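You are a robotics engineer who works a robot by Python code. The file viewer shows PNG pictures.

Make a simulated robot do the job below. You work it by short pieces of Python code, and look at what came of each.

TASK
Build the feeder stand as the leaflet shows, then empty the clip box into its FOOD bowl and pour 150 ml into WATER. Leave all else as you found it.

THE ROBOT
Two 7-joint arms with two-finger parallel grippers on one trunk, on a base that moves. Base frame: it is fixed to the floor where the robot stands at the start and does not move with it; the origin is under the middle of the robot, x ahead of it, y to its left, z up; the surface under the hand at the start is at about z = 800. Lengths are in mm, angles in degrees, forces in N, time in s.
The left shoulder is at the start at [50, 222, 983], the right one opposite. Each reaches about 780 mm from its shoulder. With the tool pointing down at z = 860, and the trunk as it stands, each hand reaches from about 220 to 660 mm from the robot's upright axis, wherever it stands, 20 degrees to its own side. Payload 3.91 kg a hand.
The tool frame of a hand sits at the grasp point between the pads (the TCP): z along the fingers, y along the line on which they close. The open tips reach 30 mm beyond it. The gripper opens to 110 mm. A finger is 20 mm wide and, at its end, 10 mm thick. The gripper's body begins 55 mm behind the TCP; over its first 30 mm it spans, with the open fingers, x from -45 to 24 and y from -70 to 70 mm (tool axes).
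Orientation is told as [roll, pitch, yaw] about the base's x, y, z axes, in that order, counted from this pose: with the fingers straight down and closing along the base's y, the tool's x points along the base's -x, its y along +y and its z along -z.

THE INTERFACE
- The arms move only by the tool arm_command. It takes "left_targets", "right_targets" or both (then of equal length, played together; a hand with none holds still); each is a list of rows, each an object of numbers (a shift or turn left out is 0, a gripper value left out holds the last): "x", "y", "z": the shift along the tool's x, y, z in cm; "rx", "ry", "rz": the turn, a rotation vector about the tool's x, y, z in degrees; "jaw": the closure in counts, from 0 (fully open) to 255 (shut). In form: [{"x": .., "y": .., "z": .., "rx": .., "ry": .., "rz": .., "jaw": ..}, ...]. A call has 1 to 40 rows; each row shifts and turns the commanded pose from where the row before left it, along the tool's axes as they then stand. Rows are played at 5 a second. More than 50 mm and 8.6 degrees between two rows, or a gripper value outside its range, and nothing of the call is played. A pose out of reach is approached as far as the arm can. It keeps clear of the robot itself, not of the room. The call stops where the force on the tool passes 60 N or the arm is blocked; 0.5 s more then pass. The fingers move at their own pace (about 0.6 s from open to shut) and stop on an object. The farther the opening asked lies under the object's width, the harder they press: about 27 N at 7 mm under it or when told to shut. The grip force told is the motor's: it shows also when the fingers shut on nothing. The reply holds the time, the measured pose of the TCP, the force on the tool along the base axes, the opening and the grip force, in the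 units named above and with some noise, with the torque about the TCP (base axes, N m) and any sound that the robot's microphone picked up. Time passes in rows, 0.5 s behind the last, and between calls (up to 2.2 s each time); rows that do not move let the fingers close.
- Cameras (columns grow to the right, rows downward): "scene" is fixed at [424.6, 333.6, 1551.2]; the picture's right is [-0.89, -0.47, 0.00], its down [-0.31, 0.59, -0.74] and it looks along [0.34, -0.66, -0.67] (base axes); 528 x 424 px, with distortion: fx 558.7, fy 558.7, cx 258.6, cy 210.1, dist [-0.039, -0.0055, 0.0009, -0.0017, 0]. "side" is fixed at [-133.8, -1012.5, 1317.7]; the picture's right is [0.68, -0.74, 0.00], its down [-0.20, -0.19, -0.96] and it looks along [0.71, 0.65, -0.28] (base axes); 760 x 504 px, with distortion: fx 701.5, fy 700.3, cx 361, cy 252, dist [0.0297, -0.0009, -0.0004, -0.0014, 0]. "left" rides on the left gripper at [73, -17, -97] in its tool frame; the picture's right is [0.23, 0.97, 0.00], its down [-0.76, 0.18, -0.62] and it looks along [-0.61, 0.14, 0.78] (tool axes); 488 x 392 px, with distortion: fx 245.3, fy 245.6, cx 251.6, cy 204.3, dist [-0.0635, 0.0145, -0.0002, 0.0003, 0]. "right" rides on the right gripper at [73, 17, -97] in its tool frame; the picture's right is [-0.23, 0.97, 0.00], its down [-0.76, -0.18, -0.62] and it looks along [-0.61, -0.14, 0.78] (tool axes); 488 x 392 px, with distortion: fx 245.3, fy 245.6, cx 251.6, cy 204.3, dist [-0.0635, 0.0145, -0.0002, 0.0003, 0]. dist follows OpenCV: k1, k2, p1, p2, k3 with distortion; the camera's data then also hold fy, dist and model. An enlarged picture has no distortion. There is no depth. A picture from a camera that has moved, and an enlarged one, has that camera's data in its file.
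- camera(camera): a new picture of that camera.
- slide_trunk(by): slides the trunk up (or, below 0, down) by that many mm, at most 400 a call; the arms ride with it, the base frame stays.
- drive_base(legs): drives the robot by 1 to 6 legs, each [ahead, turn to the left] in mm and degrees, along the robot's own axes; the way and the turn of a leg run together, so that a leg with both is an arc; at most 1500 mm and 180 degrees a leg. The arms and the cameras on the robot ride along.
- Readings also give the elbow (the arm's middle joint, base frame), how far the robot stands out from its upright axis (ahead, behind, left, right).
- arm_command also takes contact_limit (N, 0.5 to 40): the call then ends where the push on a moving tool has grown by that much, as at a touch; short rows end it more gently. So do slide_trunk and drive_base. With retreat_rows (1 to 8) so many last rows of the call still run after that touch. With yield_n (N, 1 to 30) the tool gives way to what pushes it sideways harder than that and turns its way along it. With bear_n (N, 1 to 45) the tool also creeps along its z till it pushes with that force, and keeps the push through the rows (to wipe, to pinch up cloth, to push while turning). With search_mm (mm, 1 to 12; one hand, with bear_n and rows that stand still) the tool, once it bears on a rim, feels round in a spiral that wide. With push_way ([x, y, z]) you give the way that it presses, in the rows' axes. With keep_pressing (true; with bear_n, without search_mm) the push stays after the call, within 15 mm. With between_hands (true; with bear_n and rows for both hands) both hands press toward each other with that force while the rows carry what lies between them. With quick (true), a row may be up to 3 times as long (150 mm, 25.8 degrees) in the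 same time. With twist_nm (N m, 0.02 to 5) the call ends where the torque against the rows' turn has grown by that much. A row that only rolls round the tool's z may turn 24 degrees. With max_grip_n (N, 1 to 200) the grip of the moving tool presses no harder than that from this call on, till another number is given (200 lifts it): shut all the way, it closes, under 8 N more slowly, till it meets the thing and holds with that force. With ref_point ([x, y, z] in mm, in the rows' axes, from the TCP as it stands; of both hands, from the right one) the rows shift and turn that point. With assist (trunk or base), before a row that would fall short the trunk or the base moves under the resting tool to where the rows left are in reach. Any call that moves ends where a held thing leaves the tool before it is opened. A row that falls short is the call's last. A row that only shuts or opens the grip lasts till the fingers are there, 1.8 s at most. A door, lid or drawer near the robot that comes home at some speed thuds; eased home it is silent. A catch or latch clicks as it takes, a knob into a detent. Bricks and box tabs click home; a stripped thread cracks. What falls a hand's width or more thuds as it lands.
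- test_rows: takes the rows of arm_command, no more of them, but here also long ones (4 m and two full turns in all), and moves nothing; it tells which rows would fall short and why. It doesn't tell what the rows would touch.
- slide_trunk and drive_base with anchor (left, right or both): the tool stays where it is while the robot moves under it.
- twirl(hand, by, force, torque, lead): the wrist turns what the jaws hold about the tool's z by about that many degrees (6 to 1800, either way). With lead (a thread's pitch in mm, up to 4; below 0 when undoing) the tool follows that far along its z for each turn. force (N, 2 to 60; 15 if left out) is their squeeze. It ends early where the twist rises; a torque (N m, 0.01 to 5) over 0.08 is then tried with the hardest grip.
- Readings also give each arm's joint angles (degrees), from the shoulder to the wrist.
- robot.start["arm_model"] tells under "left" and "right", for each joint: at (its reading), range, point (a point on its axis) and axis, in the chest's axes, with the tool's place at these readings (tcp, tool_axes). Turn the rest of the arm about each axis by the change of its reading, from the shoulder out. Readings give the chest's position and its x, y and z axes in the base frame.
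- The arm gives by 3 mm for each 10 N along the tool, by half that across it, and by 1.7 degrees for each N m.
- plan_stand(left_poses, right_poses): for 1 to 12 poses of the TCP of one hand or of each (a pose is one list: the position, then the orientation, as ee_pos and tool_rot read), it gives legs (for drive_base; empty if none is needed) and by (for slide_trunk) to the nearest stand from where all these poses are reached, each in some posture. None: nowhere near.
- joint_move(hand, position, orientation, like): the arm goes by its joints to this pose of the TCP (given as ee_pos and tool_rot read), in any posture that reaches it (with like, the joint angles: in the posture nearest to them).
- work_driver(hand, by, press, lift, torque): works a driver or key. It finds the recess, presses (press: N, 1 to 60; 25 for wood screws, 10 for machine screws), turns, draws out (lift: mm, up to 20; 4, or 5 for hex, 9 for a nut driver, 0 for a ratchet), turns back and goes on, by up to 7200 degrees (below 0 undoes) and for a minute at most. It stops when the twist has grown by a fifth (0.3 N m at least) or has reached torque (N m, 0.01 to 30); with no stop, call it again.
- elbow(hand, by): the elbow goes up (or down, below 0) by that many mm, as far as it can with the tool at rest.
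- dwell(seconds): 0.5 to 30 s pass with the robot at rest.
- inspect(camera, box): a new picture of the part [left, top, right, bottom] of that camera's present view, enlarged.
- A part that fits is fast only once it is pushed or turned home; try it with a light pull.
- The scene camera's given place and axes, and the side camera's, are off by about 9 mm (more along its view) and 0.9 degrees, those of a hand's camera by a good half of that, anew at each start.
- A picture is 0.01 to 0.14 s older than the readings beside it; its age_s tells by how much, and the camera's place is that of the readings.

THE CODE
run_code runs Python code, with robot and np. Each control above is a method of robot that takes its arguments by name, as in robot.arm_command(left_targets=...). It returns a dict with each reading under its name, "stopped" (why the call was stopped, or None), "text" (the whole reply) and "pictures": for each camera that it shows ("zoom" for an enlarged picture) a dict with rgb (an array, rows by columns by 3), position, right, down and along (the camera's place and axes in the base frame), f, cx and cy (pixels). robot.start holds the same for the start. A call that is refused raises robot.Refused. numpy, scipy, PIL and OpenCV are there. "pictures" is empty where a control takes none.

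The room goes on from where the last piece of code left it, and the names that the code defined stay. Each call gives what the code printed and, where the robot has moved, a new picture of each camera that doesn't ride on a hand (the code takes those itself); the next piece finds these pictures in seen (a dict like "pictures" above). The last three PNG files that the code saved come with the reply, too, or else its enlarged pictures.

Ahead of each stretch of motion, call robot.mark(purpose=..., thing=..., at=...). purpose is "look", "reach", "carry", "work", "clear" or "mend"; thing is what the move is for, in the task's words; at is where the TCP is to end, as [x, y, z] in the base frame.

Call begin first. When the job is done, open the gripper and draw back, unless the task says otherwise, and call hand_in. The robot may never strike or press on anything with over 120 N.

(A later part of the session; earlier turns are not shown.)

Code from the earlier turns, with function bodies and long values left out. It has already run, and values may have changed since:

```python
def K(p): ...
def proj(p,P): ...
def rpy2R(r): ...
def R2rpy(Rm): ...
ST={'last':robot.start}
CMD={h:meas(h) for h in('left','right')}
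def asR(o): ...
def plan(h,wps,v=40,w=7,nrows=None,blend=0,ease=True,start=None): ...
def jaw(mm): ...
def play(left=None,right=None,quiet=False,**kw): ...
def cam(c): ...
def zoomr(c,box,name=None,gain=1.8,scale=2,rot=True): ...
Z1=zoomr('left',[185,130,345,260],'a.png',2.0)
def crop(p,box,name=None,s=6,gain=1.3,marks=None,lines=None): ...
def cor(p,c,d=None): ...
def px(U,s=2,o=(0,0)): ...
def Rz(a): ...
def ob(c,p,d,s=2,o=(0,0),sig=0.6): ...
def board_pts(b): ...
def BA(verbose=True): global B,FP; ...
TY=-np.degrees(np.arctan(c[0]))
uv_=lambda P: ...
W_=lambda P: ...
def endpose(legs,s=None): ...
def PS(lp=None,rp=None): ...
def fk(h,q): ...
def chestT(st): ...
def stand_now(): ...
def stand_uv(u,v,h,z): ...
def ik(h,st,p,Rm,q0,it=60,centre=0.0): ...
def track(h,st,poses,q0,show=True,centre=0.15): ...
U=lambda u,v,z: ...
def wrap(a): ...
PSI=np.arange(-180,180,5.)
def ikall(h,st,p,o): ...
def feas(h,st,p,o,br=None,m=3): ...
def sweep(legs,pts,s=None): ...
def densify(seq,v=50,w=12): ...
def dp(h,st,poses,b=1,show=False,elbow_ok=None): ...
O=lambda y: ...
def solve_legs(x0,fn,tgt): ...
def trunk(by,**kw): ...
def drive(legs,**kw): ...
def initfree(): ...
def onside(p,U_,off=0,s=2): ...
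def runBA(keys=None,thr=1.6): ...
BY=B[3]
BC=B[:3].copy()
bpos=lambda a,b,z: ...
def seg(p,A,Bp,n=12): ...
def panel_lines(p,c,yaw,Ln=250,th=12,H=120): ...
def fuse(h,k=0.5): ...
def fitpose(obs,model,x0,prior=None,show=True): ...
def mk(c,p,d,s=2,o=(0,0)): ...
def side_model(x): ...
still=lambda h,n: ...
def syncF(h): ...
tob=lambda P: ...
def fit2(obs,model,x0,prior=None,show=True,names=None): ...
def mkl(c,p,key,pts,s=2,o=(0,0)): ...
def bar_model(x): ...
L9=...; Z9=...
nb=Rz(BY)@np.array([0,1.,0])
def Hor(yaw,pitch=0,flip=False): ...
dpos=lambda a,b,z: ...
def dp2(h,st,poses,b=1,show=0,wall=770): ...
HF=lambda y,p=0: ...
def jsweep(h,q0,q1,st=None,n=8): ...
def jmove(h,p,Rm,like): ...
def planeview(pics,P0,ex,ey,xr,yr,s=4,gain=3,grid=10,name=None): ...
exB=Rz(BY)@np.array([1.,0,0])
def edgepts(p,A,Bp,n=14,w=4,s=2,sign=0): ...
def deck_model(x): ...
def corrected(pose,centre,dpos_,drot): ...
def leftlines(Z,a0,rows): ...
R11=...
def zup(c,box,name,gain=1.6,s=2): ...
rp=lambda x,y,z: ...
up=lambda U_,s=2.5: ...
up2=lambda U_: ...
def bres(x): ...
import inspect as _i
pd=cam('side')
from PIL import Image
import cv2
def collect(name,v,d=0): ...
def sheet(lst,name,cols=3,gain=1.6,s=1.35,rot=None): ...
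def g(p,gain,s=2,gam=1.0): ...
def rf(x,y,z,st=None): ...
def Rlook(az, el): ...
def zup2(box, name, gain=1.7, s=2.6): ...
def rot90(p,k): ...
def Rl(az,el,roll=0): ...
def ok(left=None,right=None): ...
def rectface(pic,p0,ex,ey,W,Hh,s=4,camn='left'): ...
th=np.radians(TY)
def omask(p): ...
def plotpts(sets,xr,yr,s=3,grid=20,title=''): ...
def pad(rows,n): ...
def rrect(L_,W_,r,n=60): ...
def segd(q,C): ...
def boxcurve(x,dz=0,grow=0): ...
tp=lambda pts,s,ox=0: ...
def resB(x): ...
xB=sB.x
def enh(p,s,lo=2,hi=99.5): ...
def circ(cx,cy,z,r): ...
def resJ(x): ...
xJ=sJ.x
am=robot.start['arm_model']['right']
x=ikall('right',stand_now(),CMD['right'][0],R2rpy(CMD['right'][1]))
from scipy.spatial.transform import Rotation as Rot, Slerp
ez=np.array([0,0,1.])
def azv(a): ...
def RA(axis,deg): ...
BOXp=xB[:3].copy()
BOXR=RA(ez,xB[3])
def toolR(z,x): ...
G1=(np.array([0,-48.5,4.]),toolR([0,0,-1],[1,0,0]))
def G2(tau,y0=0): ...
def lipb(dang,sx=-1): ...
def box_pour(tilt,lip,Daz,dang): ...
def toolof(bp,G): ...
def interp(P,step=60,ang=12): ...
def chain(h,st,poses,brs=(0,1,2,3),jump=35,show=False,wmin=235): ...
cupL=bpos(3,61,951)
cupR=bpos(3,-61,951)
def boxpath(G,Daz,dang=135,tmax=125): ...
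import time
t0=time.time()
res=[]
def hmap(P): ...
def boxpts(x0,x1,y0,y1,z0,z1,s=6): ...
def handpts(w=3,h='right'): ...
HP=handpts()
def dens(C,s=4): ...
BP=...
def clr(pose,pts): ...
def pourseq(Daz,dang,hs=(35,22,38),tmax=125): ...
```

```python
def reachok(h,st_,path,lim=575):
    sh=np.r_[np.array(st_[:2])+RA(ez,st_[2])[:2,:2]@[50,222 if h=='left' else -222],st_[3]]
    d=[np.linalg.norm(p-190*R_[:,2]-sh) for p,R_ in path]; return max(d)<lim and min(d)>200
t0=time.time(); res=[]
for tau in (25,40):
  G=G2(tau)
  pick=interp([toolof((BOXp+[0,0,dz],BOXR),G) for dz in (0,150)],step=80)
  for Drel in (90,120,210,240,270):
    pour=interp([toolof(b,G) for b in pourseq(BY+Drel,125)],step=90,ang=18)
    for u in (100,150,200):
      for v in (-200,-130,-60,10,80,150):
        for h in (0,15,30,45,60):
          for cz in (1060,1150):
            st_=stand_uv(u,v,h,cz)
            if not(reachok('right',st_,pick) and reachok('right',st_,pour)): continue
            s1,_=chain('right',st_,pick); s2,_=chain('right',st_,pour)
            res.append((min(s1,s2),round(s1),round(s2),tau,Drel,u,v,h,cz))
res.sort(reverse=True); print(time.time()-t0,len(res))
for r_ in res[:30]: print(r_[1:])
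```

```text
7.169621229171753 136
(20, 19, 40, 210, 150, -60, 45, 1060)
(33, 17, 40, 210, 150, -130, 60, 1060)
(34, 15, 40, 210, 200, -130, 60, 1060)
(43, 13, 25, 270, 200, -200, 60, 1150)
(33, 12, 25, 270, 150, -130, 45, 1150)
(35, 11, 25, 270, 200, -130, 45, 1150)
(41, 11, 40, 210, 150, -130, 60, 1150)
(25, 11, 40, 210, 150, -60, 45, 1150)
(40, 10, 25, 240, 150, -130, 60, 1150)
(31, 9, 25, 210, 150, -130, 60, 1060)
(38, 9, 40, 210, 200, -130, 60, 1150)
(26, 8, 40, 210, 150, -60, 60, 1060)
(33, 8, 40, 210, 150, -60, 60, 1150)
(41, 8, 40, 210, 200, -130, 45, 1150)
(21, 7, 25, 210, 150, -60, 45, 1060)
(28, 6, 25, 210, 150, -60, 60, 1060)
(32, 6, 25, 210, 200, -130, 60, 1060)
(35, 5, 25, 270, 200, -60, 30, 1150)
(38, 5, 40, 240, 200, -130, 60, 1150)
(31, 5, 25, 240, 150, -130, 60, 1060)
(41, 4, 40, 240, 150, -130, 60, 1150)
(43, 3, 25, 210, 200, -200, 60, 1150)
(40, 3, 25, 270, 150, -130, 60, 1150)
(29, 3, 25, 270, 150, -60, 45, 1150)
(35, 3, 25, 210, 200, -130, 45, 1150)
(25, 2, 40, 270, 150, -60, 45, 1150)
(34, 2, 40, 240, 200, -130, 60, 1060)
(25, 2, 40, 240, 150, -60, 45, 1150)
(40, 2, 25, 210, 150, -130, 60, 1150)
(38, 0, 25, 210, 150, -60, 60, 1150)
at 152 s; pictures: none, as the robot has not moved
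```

```python
JUGp=np.array([xJ[0],xJ[1],800.5]); JUGR=RA(ez,54.7)
def GJ(phi=15,hc=38,short=15):
    z=np.array([0,-np.cos(np.radians(phi)),-np.sin(np.radians(phi))]); return (np.array([0,0,hc])-short*z,toolR(z,ez))
LIPJ=np.array([70.2,0,145.3])
def jug_pour(tilt,lip,Daz):
    R_=RA(np.cross(ez,azv(Daz)),tilt)@RA(ez,Daz); return lip-R_@LIPJ,R_
t_=np.radians(np.arange(0,360,5))
JP=np.vstack([np.stack([r*np.cos(t_),r*np.sin(t_),np.full_like(t_,z)],1) for z in np.arange(0,146,4) for r in [50+0.0654*z]]+[LIPJ[None]])
HPJ=handpts(105)
for Drel in (80,90,100):
  for hl in (30,40,50):
    D=azv(BY+Drel); sq=[jug_pour(t,cupR-22*D+[0,0,hl],BY+Drel) for t in (50,58,64,70,76,80)]
    print(Drel,hl,'jug',[int(clr(b,JP)) for b in sq],'hand',[int(clr(toolof(b,GJ()),HPJ)) for b in sq])
def jugpath(Drel=90):
    D=azv(BY+Drel); G=GJ(); g0=toolof((JUGp,JUGR),G)
    pick=interp([(g0[0]-90*g0[1][:,2],g0[1]),g0,(g0[0]+[0,0,150],g0[1])],step=80)
    pour=interp([toolof(b,G) for b in [(JUGp+[0,0,150],JUGR),jug_pour(15,cupR-90*D+[0,0,165],BY+Drel),jug_pour(45,cupR-35*D+[0,0,100],BY+Drel),jug_pour(64,cupR-22*D+[0,0,60],BY+Drel),jug_pour(78,cupR-22*D+[0,0,40],BY+Drel)]],step=80,ang=15)
    return pick+pour[1:]
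jp=jugpath(); res=[]; t0=time.time()
for h_ in ('right','left'):
  for u in (-50,0,50,100,150):
    for v in (-260,-190,-130,-60,10):
      for h in (-15,0,15,30,45):
        for cz in (1060,1150):
            st_=stand_uv(u,v,h,cz)
            if not reachok(h_,st_,jp): continue
            s1,_=chain(h_,st_,jp); res.append((round(s1),h_,u,v,h,cz))
res.sort(reverse=True); print(time.time()-t0,len(res))
print([r_ for r_ in res if r_[1]=='right'][:25]); print([r_ for r_ in res if r_[1]=='left'][:25]); print([r_ for r_ in res if r_[4]>=30][:12])
```

```text
80 30 jug [-15, 2, 14, 25, 35, 37] hand [-39, -22, -8, 1, 11, 18]
80 40 jug [-5, 12, 24, 35, 45, 47] hand [-29, -12, 1, 11, 21, 28]
80 50 jug [4, 22, 34, 45, 55, 57] hand [-19, -2, 11, 21, 31, 38]
90 30 jug [-13, 4, 15, 26, 35, 37] hand [-32, -17, -8, 1, 12, 19]
90 40 jug [-3, 14, 25, 36, 45, 47] hand [-22, -7, 1, 11, 22, 29]
90 50 jug [6, 24, 35, 46, 55, 57] hand [-12, 2, 11, 21, 32, 39]
100 30 jug [-15, 2, 14, 25, 35, 37] hand [-31, -17, -6, 4, 14, 21]
100 40 jug [-5, 12, 24, 35, 45, 47] hand [-21, -7, 3, 14, 24, 31]
100 50 jug [4, 22, 34, 45, 55, 57] hand [-11, 2, 13, 24, 34, 41]
13.260595321655273 248
[(19, 'right', -50, -60, 15, 1150), (19, 'right', -50, -130, 30, 1150), (17, 'right', -50, 10, 0, 1060), (17, 'right', -50, -190, 45, 1150), (16, 'right', -50, -60, 15, 1060), (16, 'right', -50, -60, 0, 1150), (15, 'right', 0, -60, 0, 1150), (15, 'right', -50, -130, 15, 1150), (15, 'right', -50, -190, 30, 1150), (15, 'right', -50, -260, 45, 1150), (14, 'right', 0, 10, 0, 1060), (14, 'right', -50, 10, 0, 1150), (14, 'right', -50, -130, 30, 1060), (14, 'right', -50, -190, 45, 1060), (13, 'right', 0, 10, -15, 1060), (13, 'right', 0, -60, 15, 1150), (13, 'right', 0, -130, 30, 1150), (13, 'right', 0, -130, 15, 1150), (13,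 'right', -50, -60, 0, 1060), (12, 'right', 0, 10, 0, 1150), (12, 'right', 0, 10, -15, 1150), (12, 'right', 0, -60, 15, 1060), (12, 'right', -50, -130, 15, 1060), (12, 'right', -50, -260, 45, 1060), (11, 'right', 50, 10, -15, 1150)]
[(17, 'left', -50, -190, 0, 1060), (16, 'left', 0, -260, 15, 1060), (15, 'left', -50, -260, 0, 1060), (11, 'left', -50, -130, -15, 1150), (9, 'left', 0, -130, 0, 1060), (9, 'left', 0, -190, 0, 1150), (8, 'left', 100, -260, 30, 1060), (8, 'left', 50, -190, 15, 1060), (8, 'left', 50, -260, 15, 1150), (8, 'left', -50, -60, -15, 1060), (7, 'left', 100, -260, 30, 1150), (7, 'left', 50, -260, 15, 1060), (7, 'left', 0, -60, -15, 1150), (7, 'left', -50, -190, -15, 1150), (6, 'left', 50, -190, 15, 1150), (6, 'left', 0, -190, 0, 1060), (6, 'left', 0, -260, 0, 1150), (6, 'left', -50, -130, -15, 1060), (5, 'left', 0, -260, 0, 1060), (5, 'left', -50, -190, -15, 1060), (5, 'left', -50, -260, -15, 1150), (4, 'left', 50, 10, -15, 1060), (3, 'left', 50, -130, 0, 1150), (3, 'left', -50, -260, -15, 1060), (2, 'left', 150, -260, 45, 1060)]
[(19, 'right', -50, -130, 30, 1150), (17, 'right', -50, -190, 45, 1150), (15, 'right', -50, -190, 30, 1150), (15, 'right', -50, -260, 45, 1150), (14, 'right', -50, -130, 30, 1060), (14, 'right', -50, -190, 45, 1060), (13, 'right', 0, -130, 30, 1150), (12, 'right', -50, -260, 45, 1060), (11, 'right', -50, -190, 30, 1060), (10, 'right', -50, -260, 30, 1150), (9, 'right', 0, -190, 45, 1150), (9, 'right', 0, -190, 30, 1150)]
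at 152 s; pictures: none, as the robot has not moved
```

```python
dR=azv(74.8); RAILc=np.array([768.35,147.6,0])+195*dR; print(RAILc,uv_(RAILc))
RO=lambda y: rpy2R(O(y))
railp=interp([(RAILc+[0,0,960],RO(74.8)),(RAILc+[0,0,868],RO(74.8)),(RAILc+[0,0,1030],RO(74.8)),(bpos(-102.5,0,1030),RO(BY+90)),(bpos(-102.5,0,938),RO(BY+90))],step=80)
res=[]
for u in (40,80,120,150):
  for v in (170,210,250,290):
    for h in (-30,-20,-10,0):
        st_=stand_uv(u,v,h,1127)
        bowlp=interp([(rf(400,-330,1100,st_),RO(st_[2]+145)),(bpos(0,0,1080),RO(BY+180)),(bpos(3,0,948),RO(BY+180))],step=80)
        if not reachok('left',st_,railp) or not reachok('right',st_,bowlp): continue
        s1,_=chain('left',st_,railp,brs=(1,)); s2,_=chain('right',st_,bowlp,brs=(2,)); res.append((round(min(s1,s2)),round(s1),round(s2),u,v,h))
res.sort(reverse=True); print(res[:20])
```

```text
[819.5 335.8   0. ] [663.4 586.7   0. ]
[(5, 12, 5, 150, 290, 0), (3, 13, 3, 120, 290, 0), (1, 14, 1, 80, 290, 0), (-1, 20, -1, 150, 250, 0), (-2, 21, -2, 120, 250, 0), (-5, 22, -5, 150, 290, -10), (-5, 22, -5, 80, 250, 0), (-40, 25, -40, 120, 210, 0), (-40, 25, -40, 120, 170, 0), (-40, 24, -40, 80, 290, -10), (-40, 24, -40, 80, 250, -10), (-40, 24, -40, 80, 210, 0), (-40, 24, -40, 40, 290, -10), (-40, 23, -40, 120, 290, -10), (-40, 23, -40, 120, 250, -10), (-40, 23, -40, 80, 210, -10), (-40, 23, -40, 40, 250, -10), (-40, 22, -40, 120, 210, -10), (-40, 22, -40, 80, 170, -10), (-40, 22, -40, 40, 210, -10)]
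at 152 s; pictures: none, as the robot has not moved
```

```python
for S_ in ((80,250,-15,1127),(80,290,0,1127),(150,-100,48,1127),(150,-100,48,1060)):
    st_=stand_uv(*S_)
    for z in (1060,948):
        Q,mar,E=ikall('right',st_,bpos(3,0,z),O(BY+180))
        for b in range(4):
            i=mar[b].argmax()
            if mar[b,i]>0: print(S_,z,b,PSI[i],np.round(Q[b,i]),round(mar[b,i]),np.round(uv_(E[i])), 'n ok',(mar[b]>3).sum())
```

```text
(80, 250, -15, 1127) 1060 0 60.0 [ 120.    7. -109.   79.  123.  -83. -123.] 30 [ 317.  -63. 1273.] n ok 18
(80, 250, -15, 1127) 1060 1 60.0 [ 120.    7. -109.   79.  -57.   83.   57.] 30 [ 317.  -63. 1273.] n ok 18
(80, 250, -15, 1127) 948 0 75.0 [ 101.   10. -102.   84.  102.  -81. -115.] 33 [ 345.  -84. 1180.] n ok 20
(80, 250, -15, 1127) 948 1 75.0 [ 101.   10. -102.   84.  -78.   81.   65.] 33 [ 345.  -84. 1180.] n ok 20
(80, 290, 0, 1127) 1060 0 65.0 [ 127.   34. -116.   99.  119.  -83. -116.] 31 [ 341.  -84. 1275.] n ok 13
(80, 290, 0, 1127) 1060 1 65.0 [ 127.   34. -116.   99.  -61.   83.   64.] 31 [ 341.  -84. 1275.] n ok 13
(80, 290, 0, 1127) 1060 2 75.0 [ -62.  144.   76.   99.  113.  -90. -113.] 3 [ 353.  -94. 1242.] n ok 1
(80, 290, 0, 1127) 1060 3 75.0 [-62. 144.  76.  99. -67.  90.  67.] 3 [ 353.  -94. 1242.] n ok 1
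(80, 290, 0, 1127) 948 0 75.0 [ 106.   38. -108.  104.  100.  -79. -109.] 36 [ 370.  -99. 1189.] n ok 16
(80, 290, 0, 1127) 948 1 75.0 [ 106.   38. -108.  104.  -80.   79.   71.] 36 [ 370.  -99. 1189.] n ok 16
(80, 290, 0, 1127) 948 2 65.0 [ -65.  146.   60.  104.  107.  -71. -111.] 1 [ 366.  -87. 1225.] n ok 0
(80, 290, 0, 1127) 948 3 65.0 [-65. 146.  60. 104. -73.  71.  69.] 1 [ 366.  -87. 1225.] n ok 0
(150, -100, 48, 1127) 1060 0 65.0 [ 125.   29. -112.   99.  119.  -83.  -63.] 32 [ 596. -132. 1275.] n ok 15
(150, -100, 48, 1127) 1060 1 65.0 [ 125.   29. -112.   99.  -61.   83.  117.] 32 [ 596. -132. 1275.] n ok 15
(150, -100, 48, 1127) 948 0 75.0 [ 105.   32. -106.  104.  100.  -79.  -56.] 36 [ 625. -118. 1189.] n ok 17
(150, -100, 48, 1127) 948 1 75.0 [ 105.   32. -106.  104.  -80.   79.  124.] 36 [ 625. -118. 1189.] n ok 17
(150, -100, 48, 1060) 1060 0 55.0 [ 138.   25. -119.   92.  132.  -85.  -71.] 28 [ 560. -141. 1259.] n ok 14
(150, -100, 48, 1060) 1060 1 55.0 [ 138.   25. -119.   92.  -48.   85.  109.] 28 [ 560. -141. 1259.] n ok 14
(150, -100, 48, 1060) 948 0 70.0 [ 117.   31. -109.  102.  111.  -82.  -59.] 33 [ 612. -126. 1172.] n ok 15
(150, -100, 48, 1060) 948 1 70.0 [ 117.   31. -109.  102.  -69.   82.  121.] 33 [ 612. -126. 1172.] n ok 15
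at 152 s; pictures: none, as the robot has not moved
```

```python
pc=cor(R11,'right')
us=np.arange(200,1100,1.); vs=np.arange(-800,-1900,-1.)
VV,UU=np.meshgrid(vs,us[::-1]); 
PW=np.stack([UU*np.cos(th)-VV*np.sin(th),UU*np.sin(th)+VV*np.cos(th),np.full_like(UU,0)],-1)
# table height from the top of its far front leg
for z in (760,):
    PW[...,2]=z; uv=proj(pc,PW.reshape(-1,3)).reshape(*UU.shape,2).astype(np.float32)
    im=cv2.remap(np.clip(R11['rgb']*1.7,0,255).astype(np.uint8),uv[...,0],uv[...,1],cv2.INTER_CUBIC)
    for v in range(-800,-1900,-100): cv2.line(im,(-v-800,0),(-v-800,900),(255,255,0),1); cv2.putText(im,str(v),(-v-798,12),0,0.4,(0,0,0),1)
    for u in range(200,1100,100): cv2.line(im,(0,1099-u),(1100,1099-u),(255,255,0),1); cv2.putText(im,str(u),(2,1099-u-2),0,0.4,(0,0,0),1)
Image.fromarray(im).save('a.png')
Image.fromarray(g({'rgb':R11['rgb'][::-1,::-1][195:305,10:170]},1.7,9)).save('b.png')
```

```text
at 152 s; pictures: a.png, b.png
```

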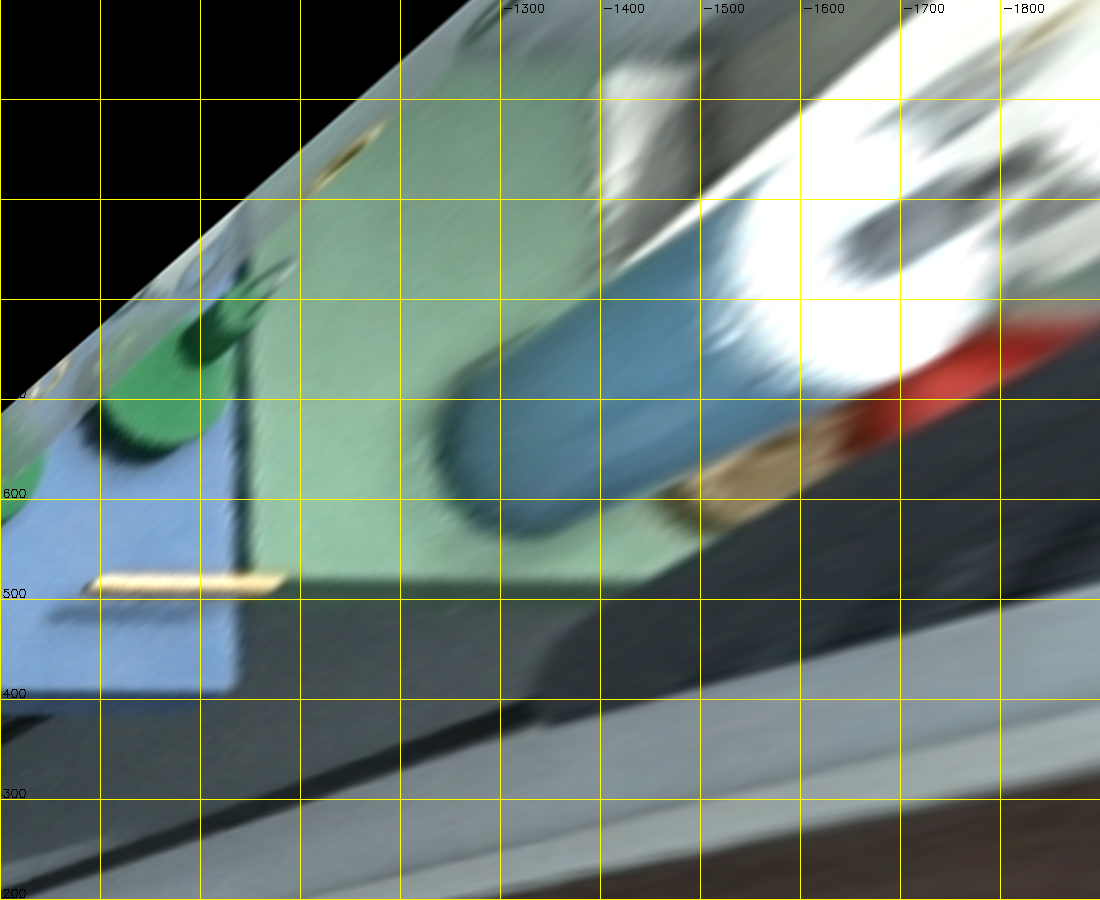

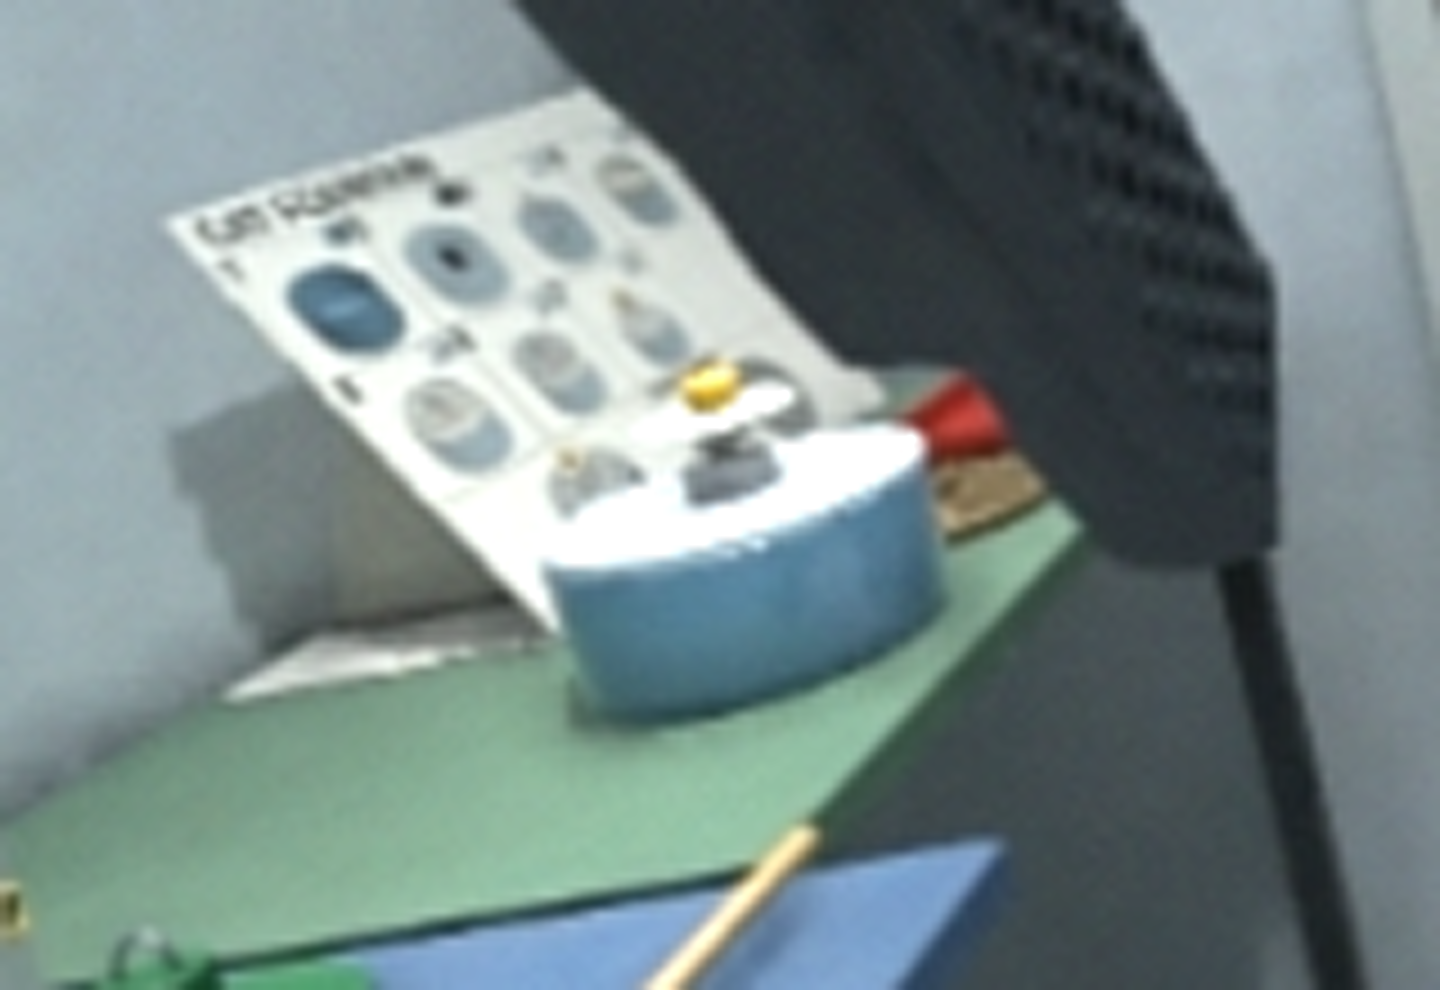

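```python
tgt=stand_uv(120,140,-8,1127)
print('rail',chain('left',tgt,railp,brs=(1,))[0])
legs=solve_legs([-148,1040,-27],lambda x:[[0,x[0]],[x[1],x[2]]],tgt); print(legs, endpose(legs), tgt)
```

```text
rail 14.6805724297285
[[0.0, -147.4], [1039.9, -27.8]] [159.4  92.7 -27.2] [np.float64(159.37797604725668), np.float64(92.7289639275673), np.float64(-27.20709322263347), 1127]
at 152 s; pictures: none, as the robot has not moved
```

```python
robot.mark(purpose='carry',thing='double bowl',at=rf(400,-330,1100,tgt).tolist())
r=drive(legs)
print(r['text'][:300])
st=stand_now(); H=st[2]; print(st,uv_(np.array([st[0],st[1],0])),H-TY)
L20=cam('left'); R19=cam('right')
Image.fromarray(np.hstack([g(L20,1.6,2)[::-1,::-1],g(R19,1.4,2)])).save('a.png')
```

```text
t 162.7 stopped: None base [149.6, 133.3, -24.7] chest z 1128.1
  left [686.7, 176.4, 1278.8] [-0.6, -62.0, -34.3] F [0.0, -0.2, 0.3] T [0.03, 0.03, -0.04] w 69.8 0.1 
     q [142.5, 66.9, -101.5, 112.3, -94.7, 66.5, -139.3] elb [473.7, 517.6, 1232.6]
  right [370.4, -337.5, 1099.4] [0.2, 0.0, 120.3] F [0.0, 0.3, -0.5] T [0.0, 0.0, -0.01] w 39.5 26.9 
     q [-32.9, 120.6, 47.5, 102.2, 116.9, -94.3, -111.6] elb [86.3, -362.4, 1261.2]
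   stops so far : 1
  stand uv [ 97.4 175.1] -5.5 stands out [511.0, 293.0, 554.0, 543.0]
clock: 162.7
left_ee_pos: [686.7, 176.4, 1278.8]
left_tool_rot: [-0.6, -62.0, -34.3]
left_force: [0.0, -0.2, 0.3]
left_wrist_torque: [0.03, 0.03, -0.04]
left_grip_width: 69.8
left_gripper_force: 0.1
left_joint angles: [142.5, 66.9, -101.5, 112.3, -94.7, 66.5, -139.3]
left_elbow: [473.7, 517.6, 1232.
[145.4, 130.5, -24.7, 1128.1] [ 94.4 171.1   0. ] -5.492906777366528
at 163 s; pictures: scene, side, a.png
```

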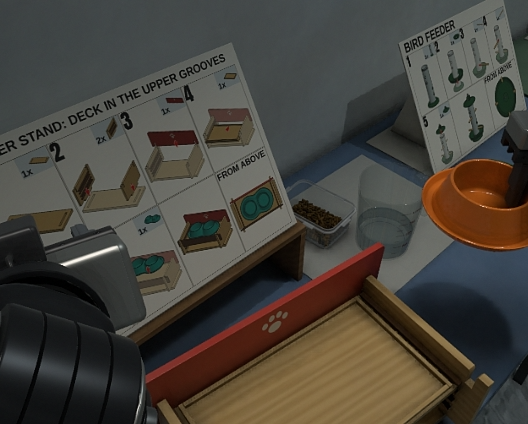

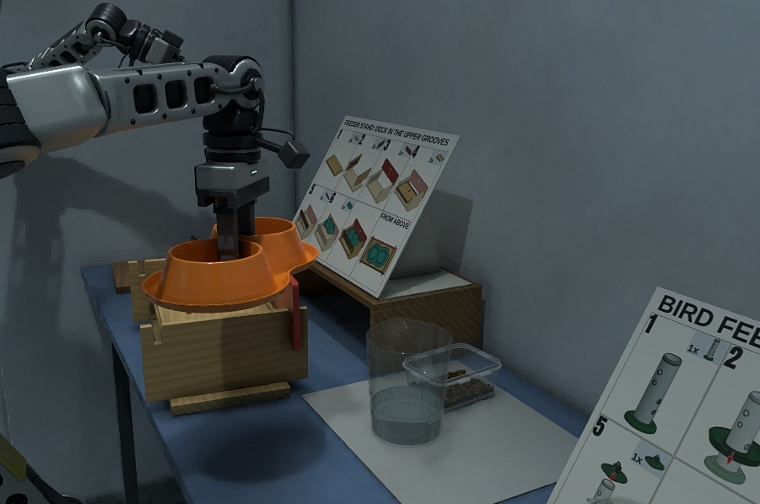

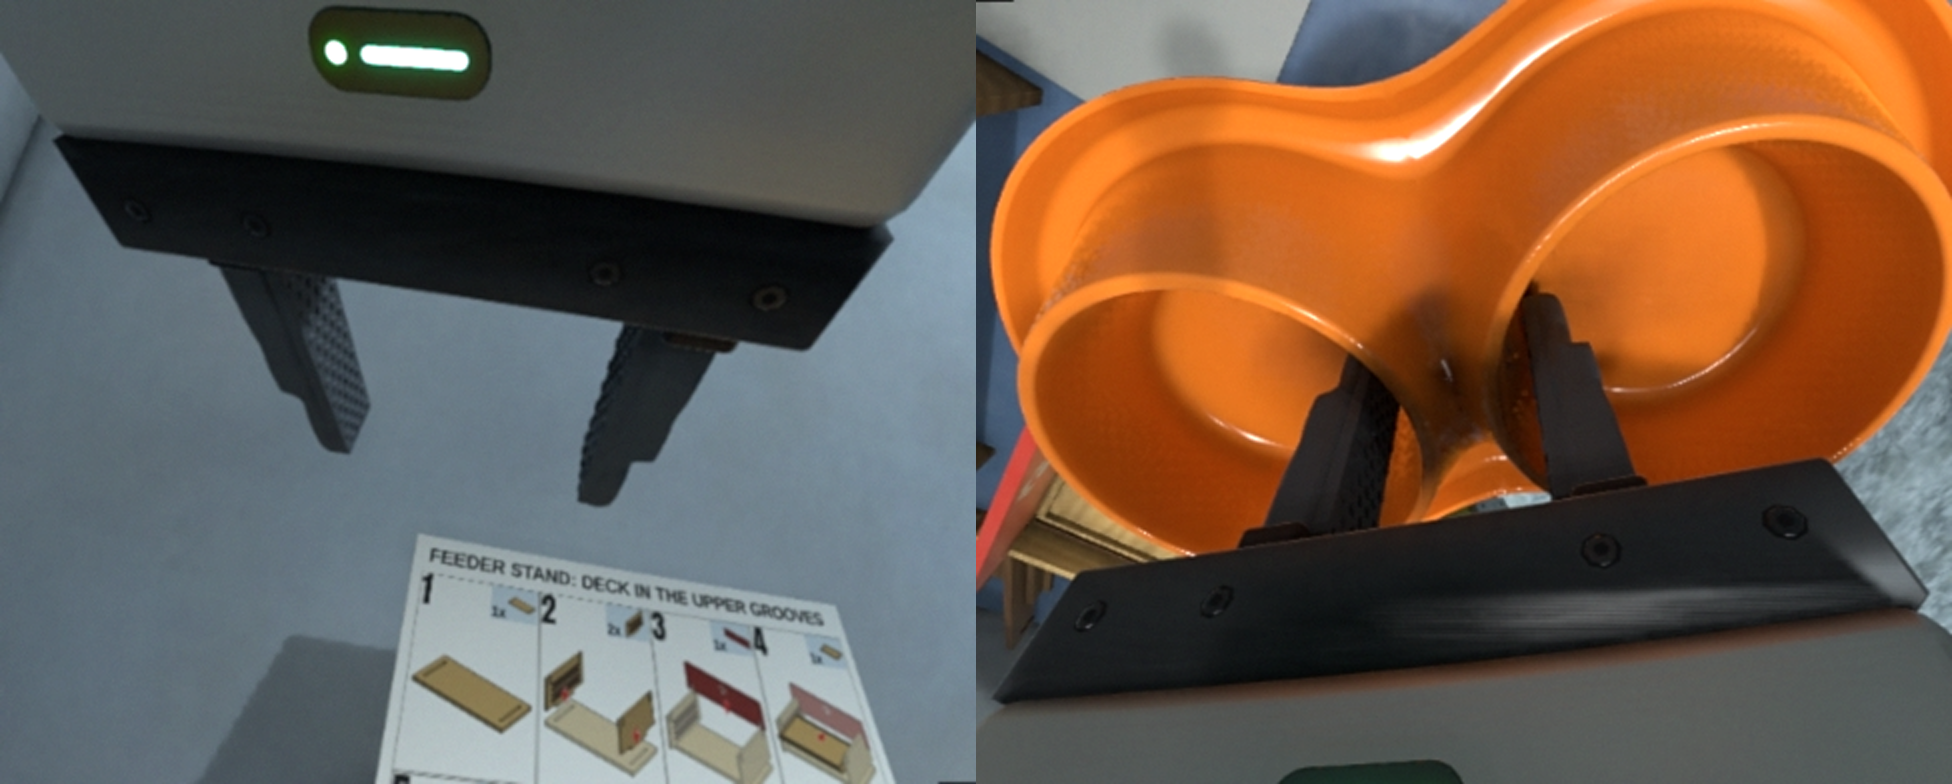

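```python
print('rail',chain('left',st,railp,brs=(1,))[0])
hov=RAILc+[0,0,955]
rows=plan('left',[(hov+[-25,-30,130],RO(60),jaw(42)),(hov,RO(74.8),jaw(42))],v=45,w=8,blend=1); print(len(rows))
print(np.round([np.r_[uv_(p),R2rpy(R_)] for p,R_,j in rows[::3]]))
if ok(left=rows):
    robot.mark(purpose='reach',thing='front rail',at=hov.tolist())
    r=play(left=rows)
    L21=cam('left'); Image.fromarray(g(L21,1.8,3)).save('a.png')
```

```text
rail 22.751910945971666
19
[[ 593.  399. 1271.   -4.  -60.  -28.]
 [ 605.  431. 1231.  -15.  -47.   -1.]
 [ 617.  464. 1191.  -17.  -33.   17.]
 [ 630.  497. 1150.  -13.  -19.   33.]
 [ 642.  530. 1110.   -6.   -7.   49.]
 [ 655.  563. 1039.    0.    0.   65.]
 [ 663.  587.  955.    0.    0.   75.]]
every row is in reach
t 167.0 stopped: None base [149.4, 133.4, -24.7] chest z 1127.2
  left [820.3, 334.7, 954.9] [0.2, -0.1, 74.7] F [0.1, 0.5, 0.3] T [0.02, -0.02, 0.0] w 41.5 0.2 
     q [105.4, 52.4, -117.1, 54.7, -73.7, 83.6, -81.3] elb [549.9, 433.5, 1171.7]
   left joints allow a turn about the tool's z of : [90.0, -250.0]
   stops so far : 1
at 167 s; pictures: scene, side, a.png
```

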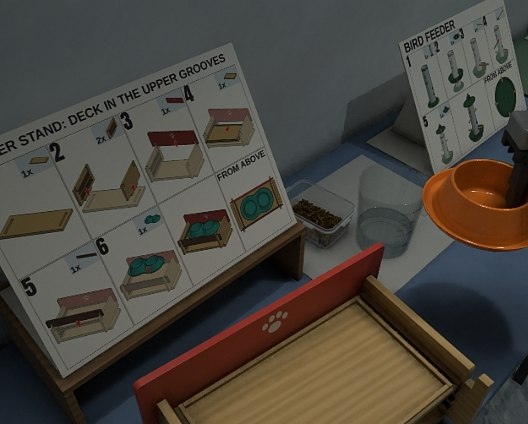

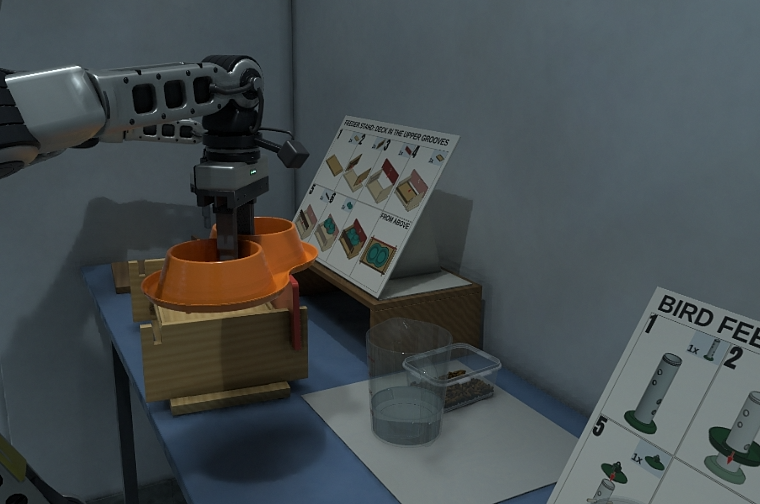

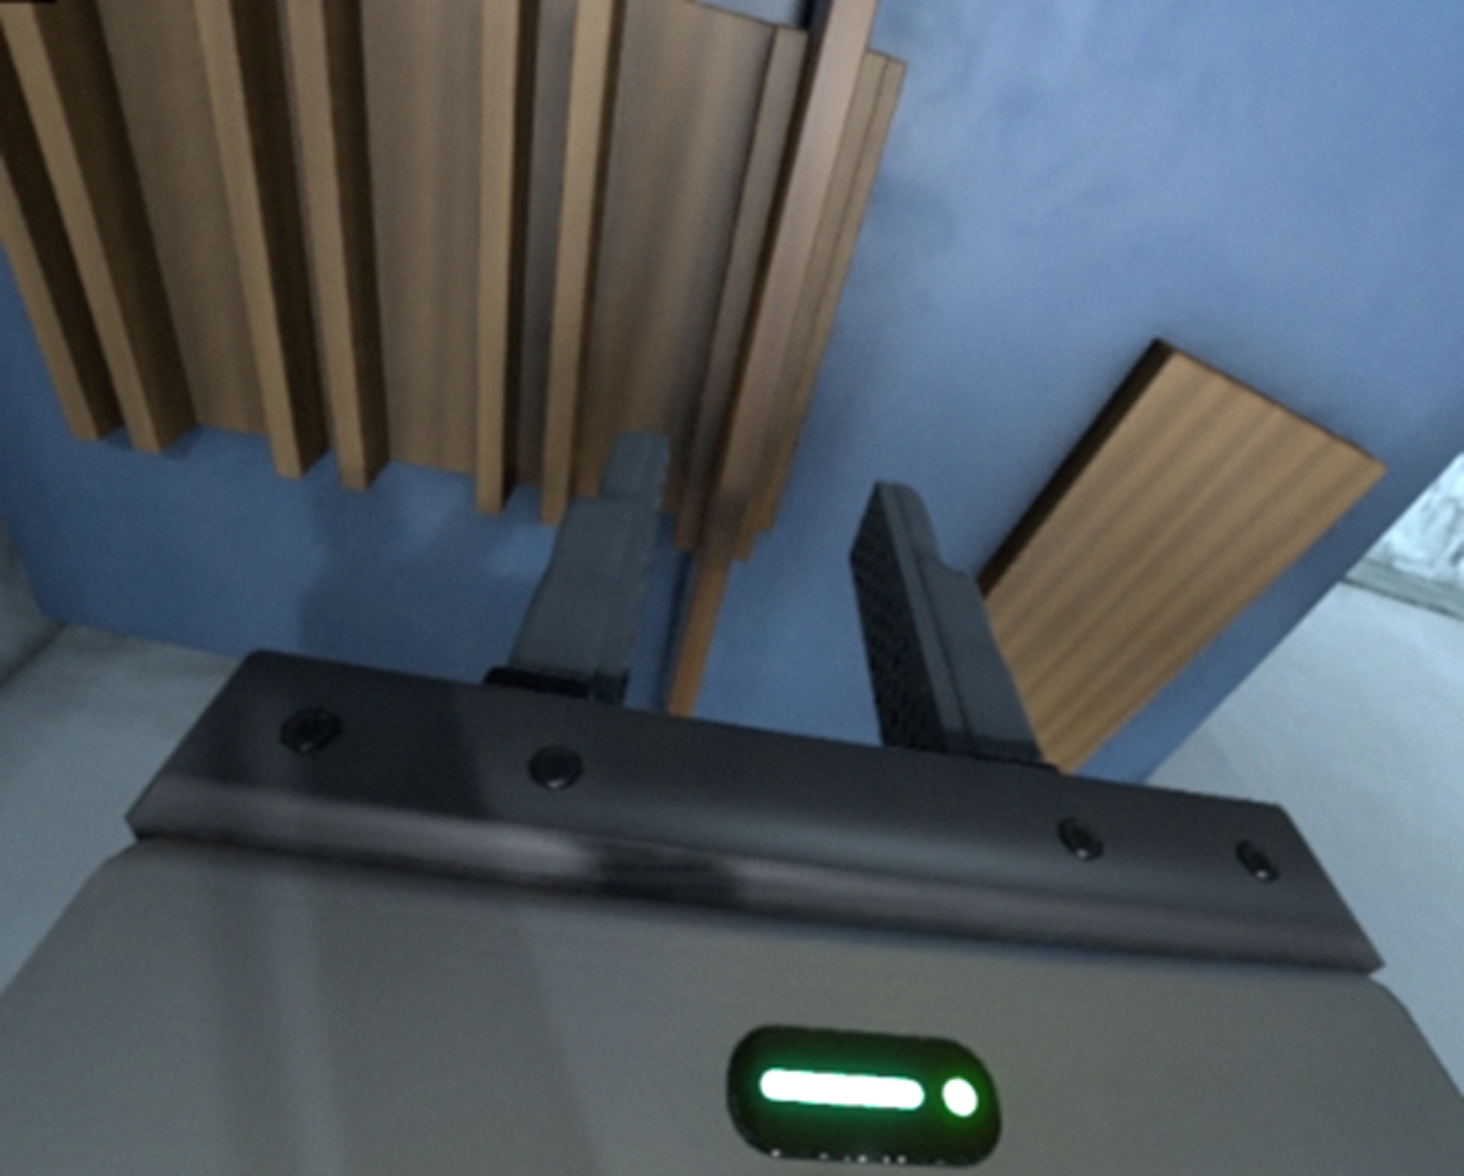

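```python
nR=np.array([-dR[1],dR[0],0])  # toward the front (robot)
def pv(pic,cn,P0,ex,ey,xr,yr,s=4,gain=2.5,grid=10,gam=0.85):
    pc=cor(pic,cn); xs,ys=np.meshgrid(np.arange(xr[0],xr[1],1/s),np.arange(yr[1],yr[0],-1/s))
    P=P0+xs[...,None]*ex+ys[...,None]*ey
    uv=proj(pc,P.reshape(-1,3)).reshape(*xs.shape,2).astype(np.float32)
    im=np.clip(255*(np.clip(cv2.remap(pic['rgb'],uv[...,0],uv[...,1],cv2.INTER_CUBIC)/255*gain,0,1))**gam,0,255).astype(np.uint8); o=im.copy()
    for x in np.arange(np.ceil(xr[0]/grid)*grid,xr[1],grid): cv2.line(o,(int(round((x-xr[0])*s)),0),(int(round((x-xr[0])*s)),im.shape[0]),(255,255,0),1)
    for y in np.arange(np.ceil(yr[0]/grid)*grid,yr[1],grid): cv2.line(o,(0,int(round((yr[1]-y)*s))),(im.shape[1],int(round((yr[1]-y)*s))),(255,255,0),1)
    im=cv2.addWeighted(im,0.7,o,0.3,0)
    for x in np.arange(np.ceil(xr[0]/grid)*grid,xr[1],grid*(2 if grid*s<45 else 1)): cv2.putText(im,'%d'%x,(int((x-xr[0])*s)+1,10),0,0.38,(0,255,255),1)
    for y in np.arange(np.ceil(yr[0]/grid)*grid,yr[1],grid): cv2.putText(im,'%d'%y,(1,int((yr[1]-y)*s)-2),0,0.38,(0,255,255),1)
    return im
Z21=robot.inspect(camera='left',box=[150,0,400,245])['pictures']['zoom']
a=pv(Z21,'left',RAILc+[0,0,858.5],dR,nR,(-110,160),(-25,25),s=6,gain=2,grid=5)
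b=pv(Z1,'left',RAILc+5*nR,dR,ez,(-210,60),(800,870),s=6)
c_=pv(L9,'left',RAILc-5*nR,dR,ez,(-60,210),(800,870),s=6,gain=3)
d_=pv(Z9,'left',RAILc-5*nR,dR,ez,(-60,210),(800,870),s=6,gain=3)
Image.fromarray(np.vstack([a,b,d_])).save('a.png')
```

```text
at 167 s; pictures: a.png
```

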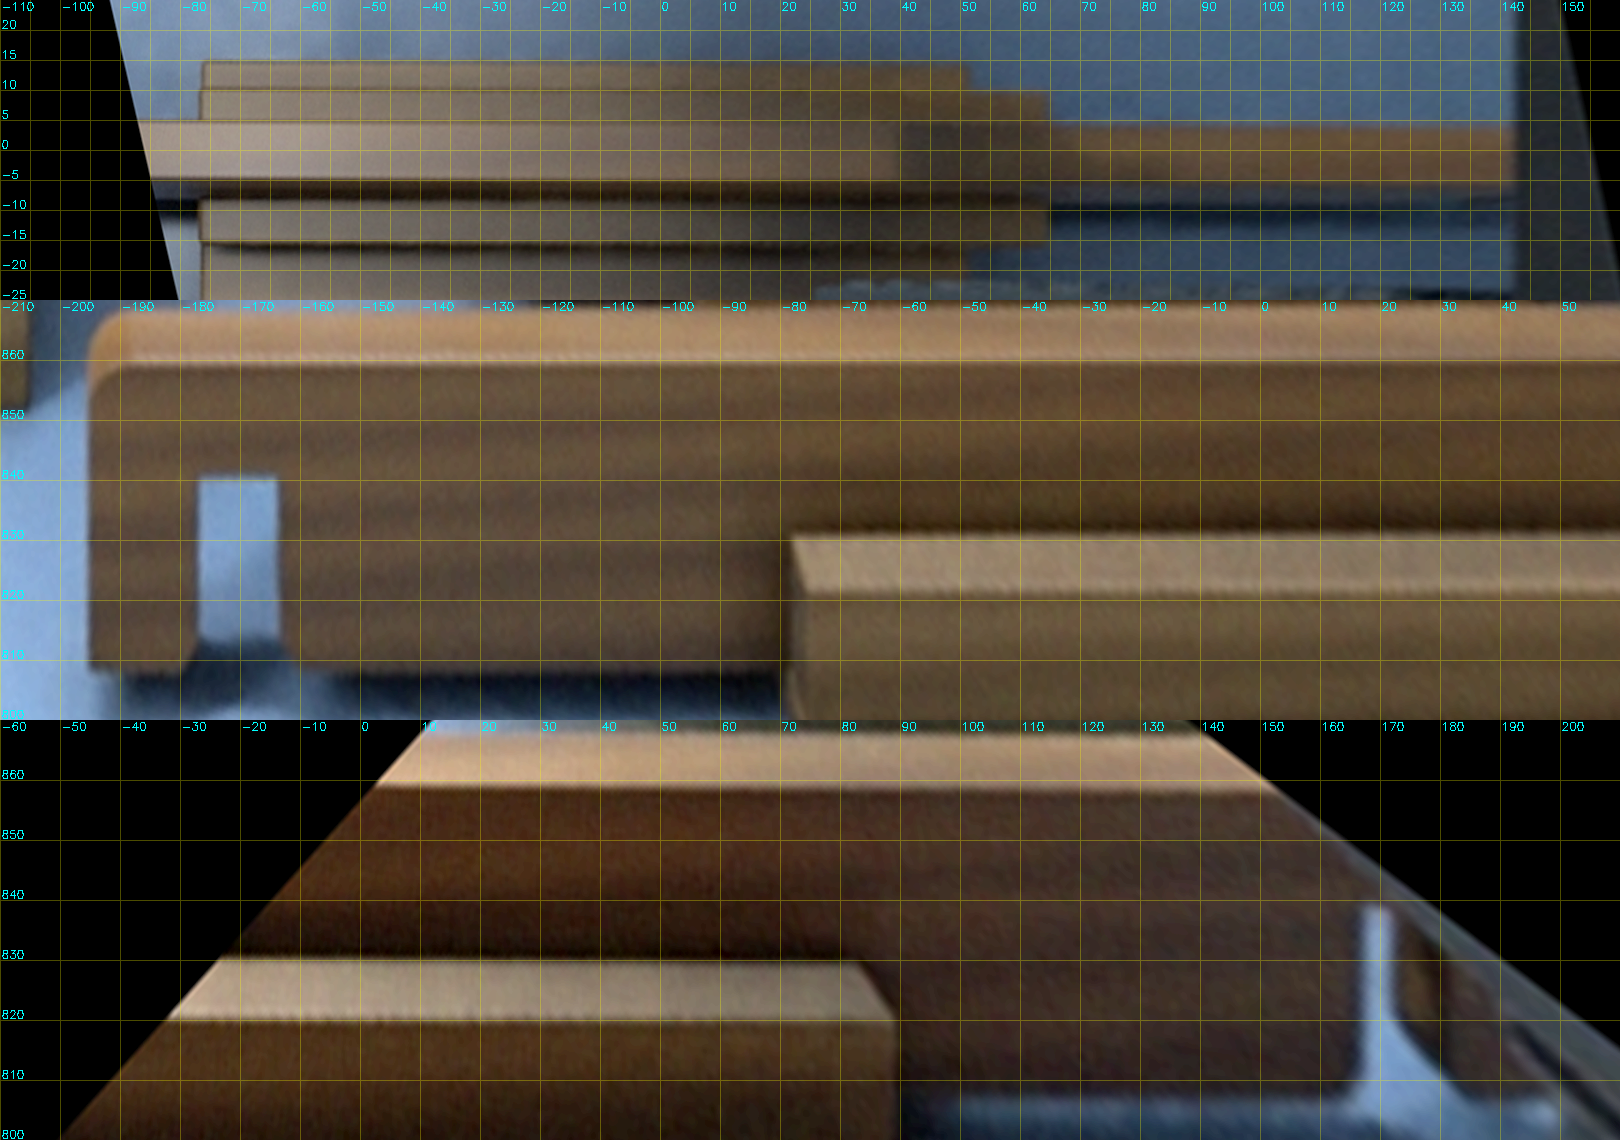

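```python
B0=np.array([BC[0],BC[1],0.])
Zs1=robot.inspect(camera='side',box=[125,290,325,425])['pictures']['zoom']
Zs2=robot.inspect(camera='side',box=[115,245,215,345])['pictures']['zoom']
Zc1=robot.inspect(camera='scene',box=[350,262,528,424])['pictures']['zoom']
Zc2=robot.inspect(camera='scene',box=[120,340,230,424])['pictures']['zoom']
a=pv(Zs1,'side',B0-177.4*nb,exB,ez,(-135,135),(795,950),s=5.5,gain=2.5)
Image.fromarray(a).save('a.png')
b=pv(Zc1,'scene',B0+[0,0,937.4],exB,nb,(-135,135),(-200,-145),s=6,gain=2.5,grid=5)
c_=pv(Zc2,'scene',B0+[0,0,937.4],exB,nb,(-135,135),(145,200),s=6,gain=2.5,grid=5)
d_=pv(pd,'side',B0+165.4*nb,exB,ez,(-135,135),(890,950),s=6,gain=2.5,grid=5)
e_=pv(pd,'side',B0-177.4*nb,exB,ez,(-135,135),(890,950),s=6,gain=2.5,grid=5)
Image.fromarray(np.vstack([b,c_,d_,e_])).save('b.png')
Image.fromarray(g(Zs2,2.2,2)).save('c.png')
```

```text
at 167 s; pictures: a.png, b.png, c.png
```

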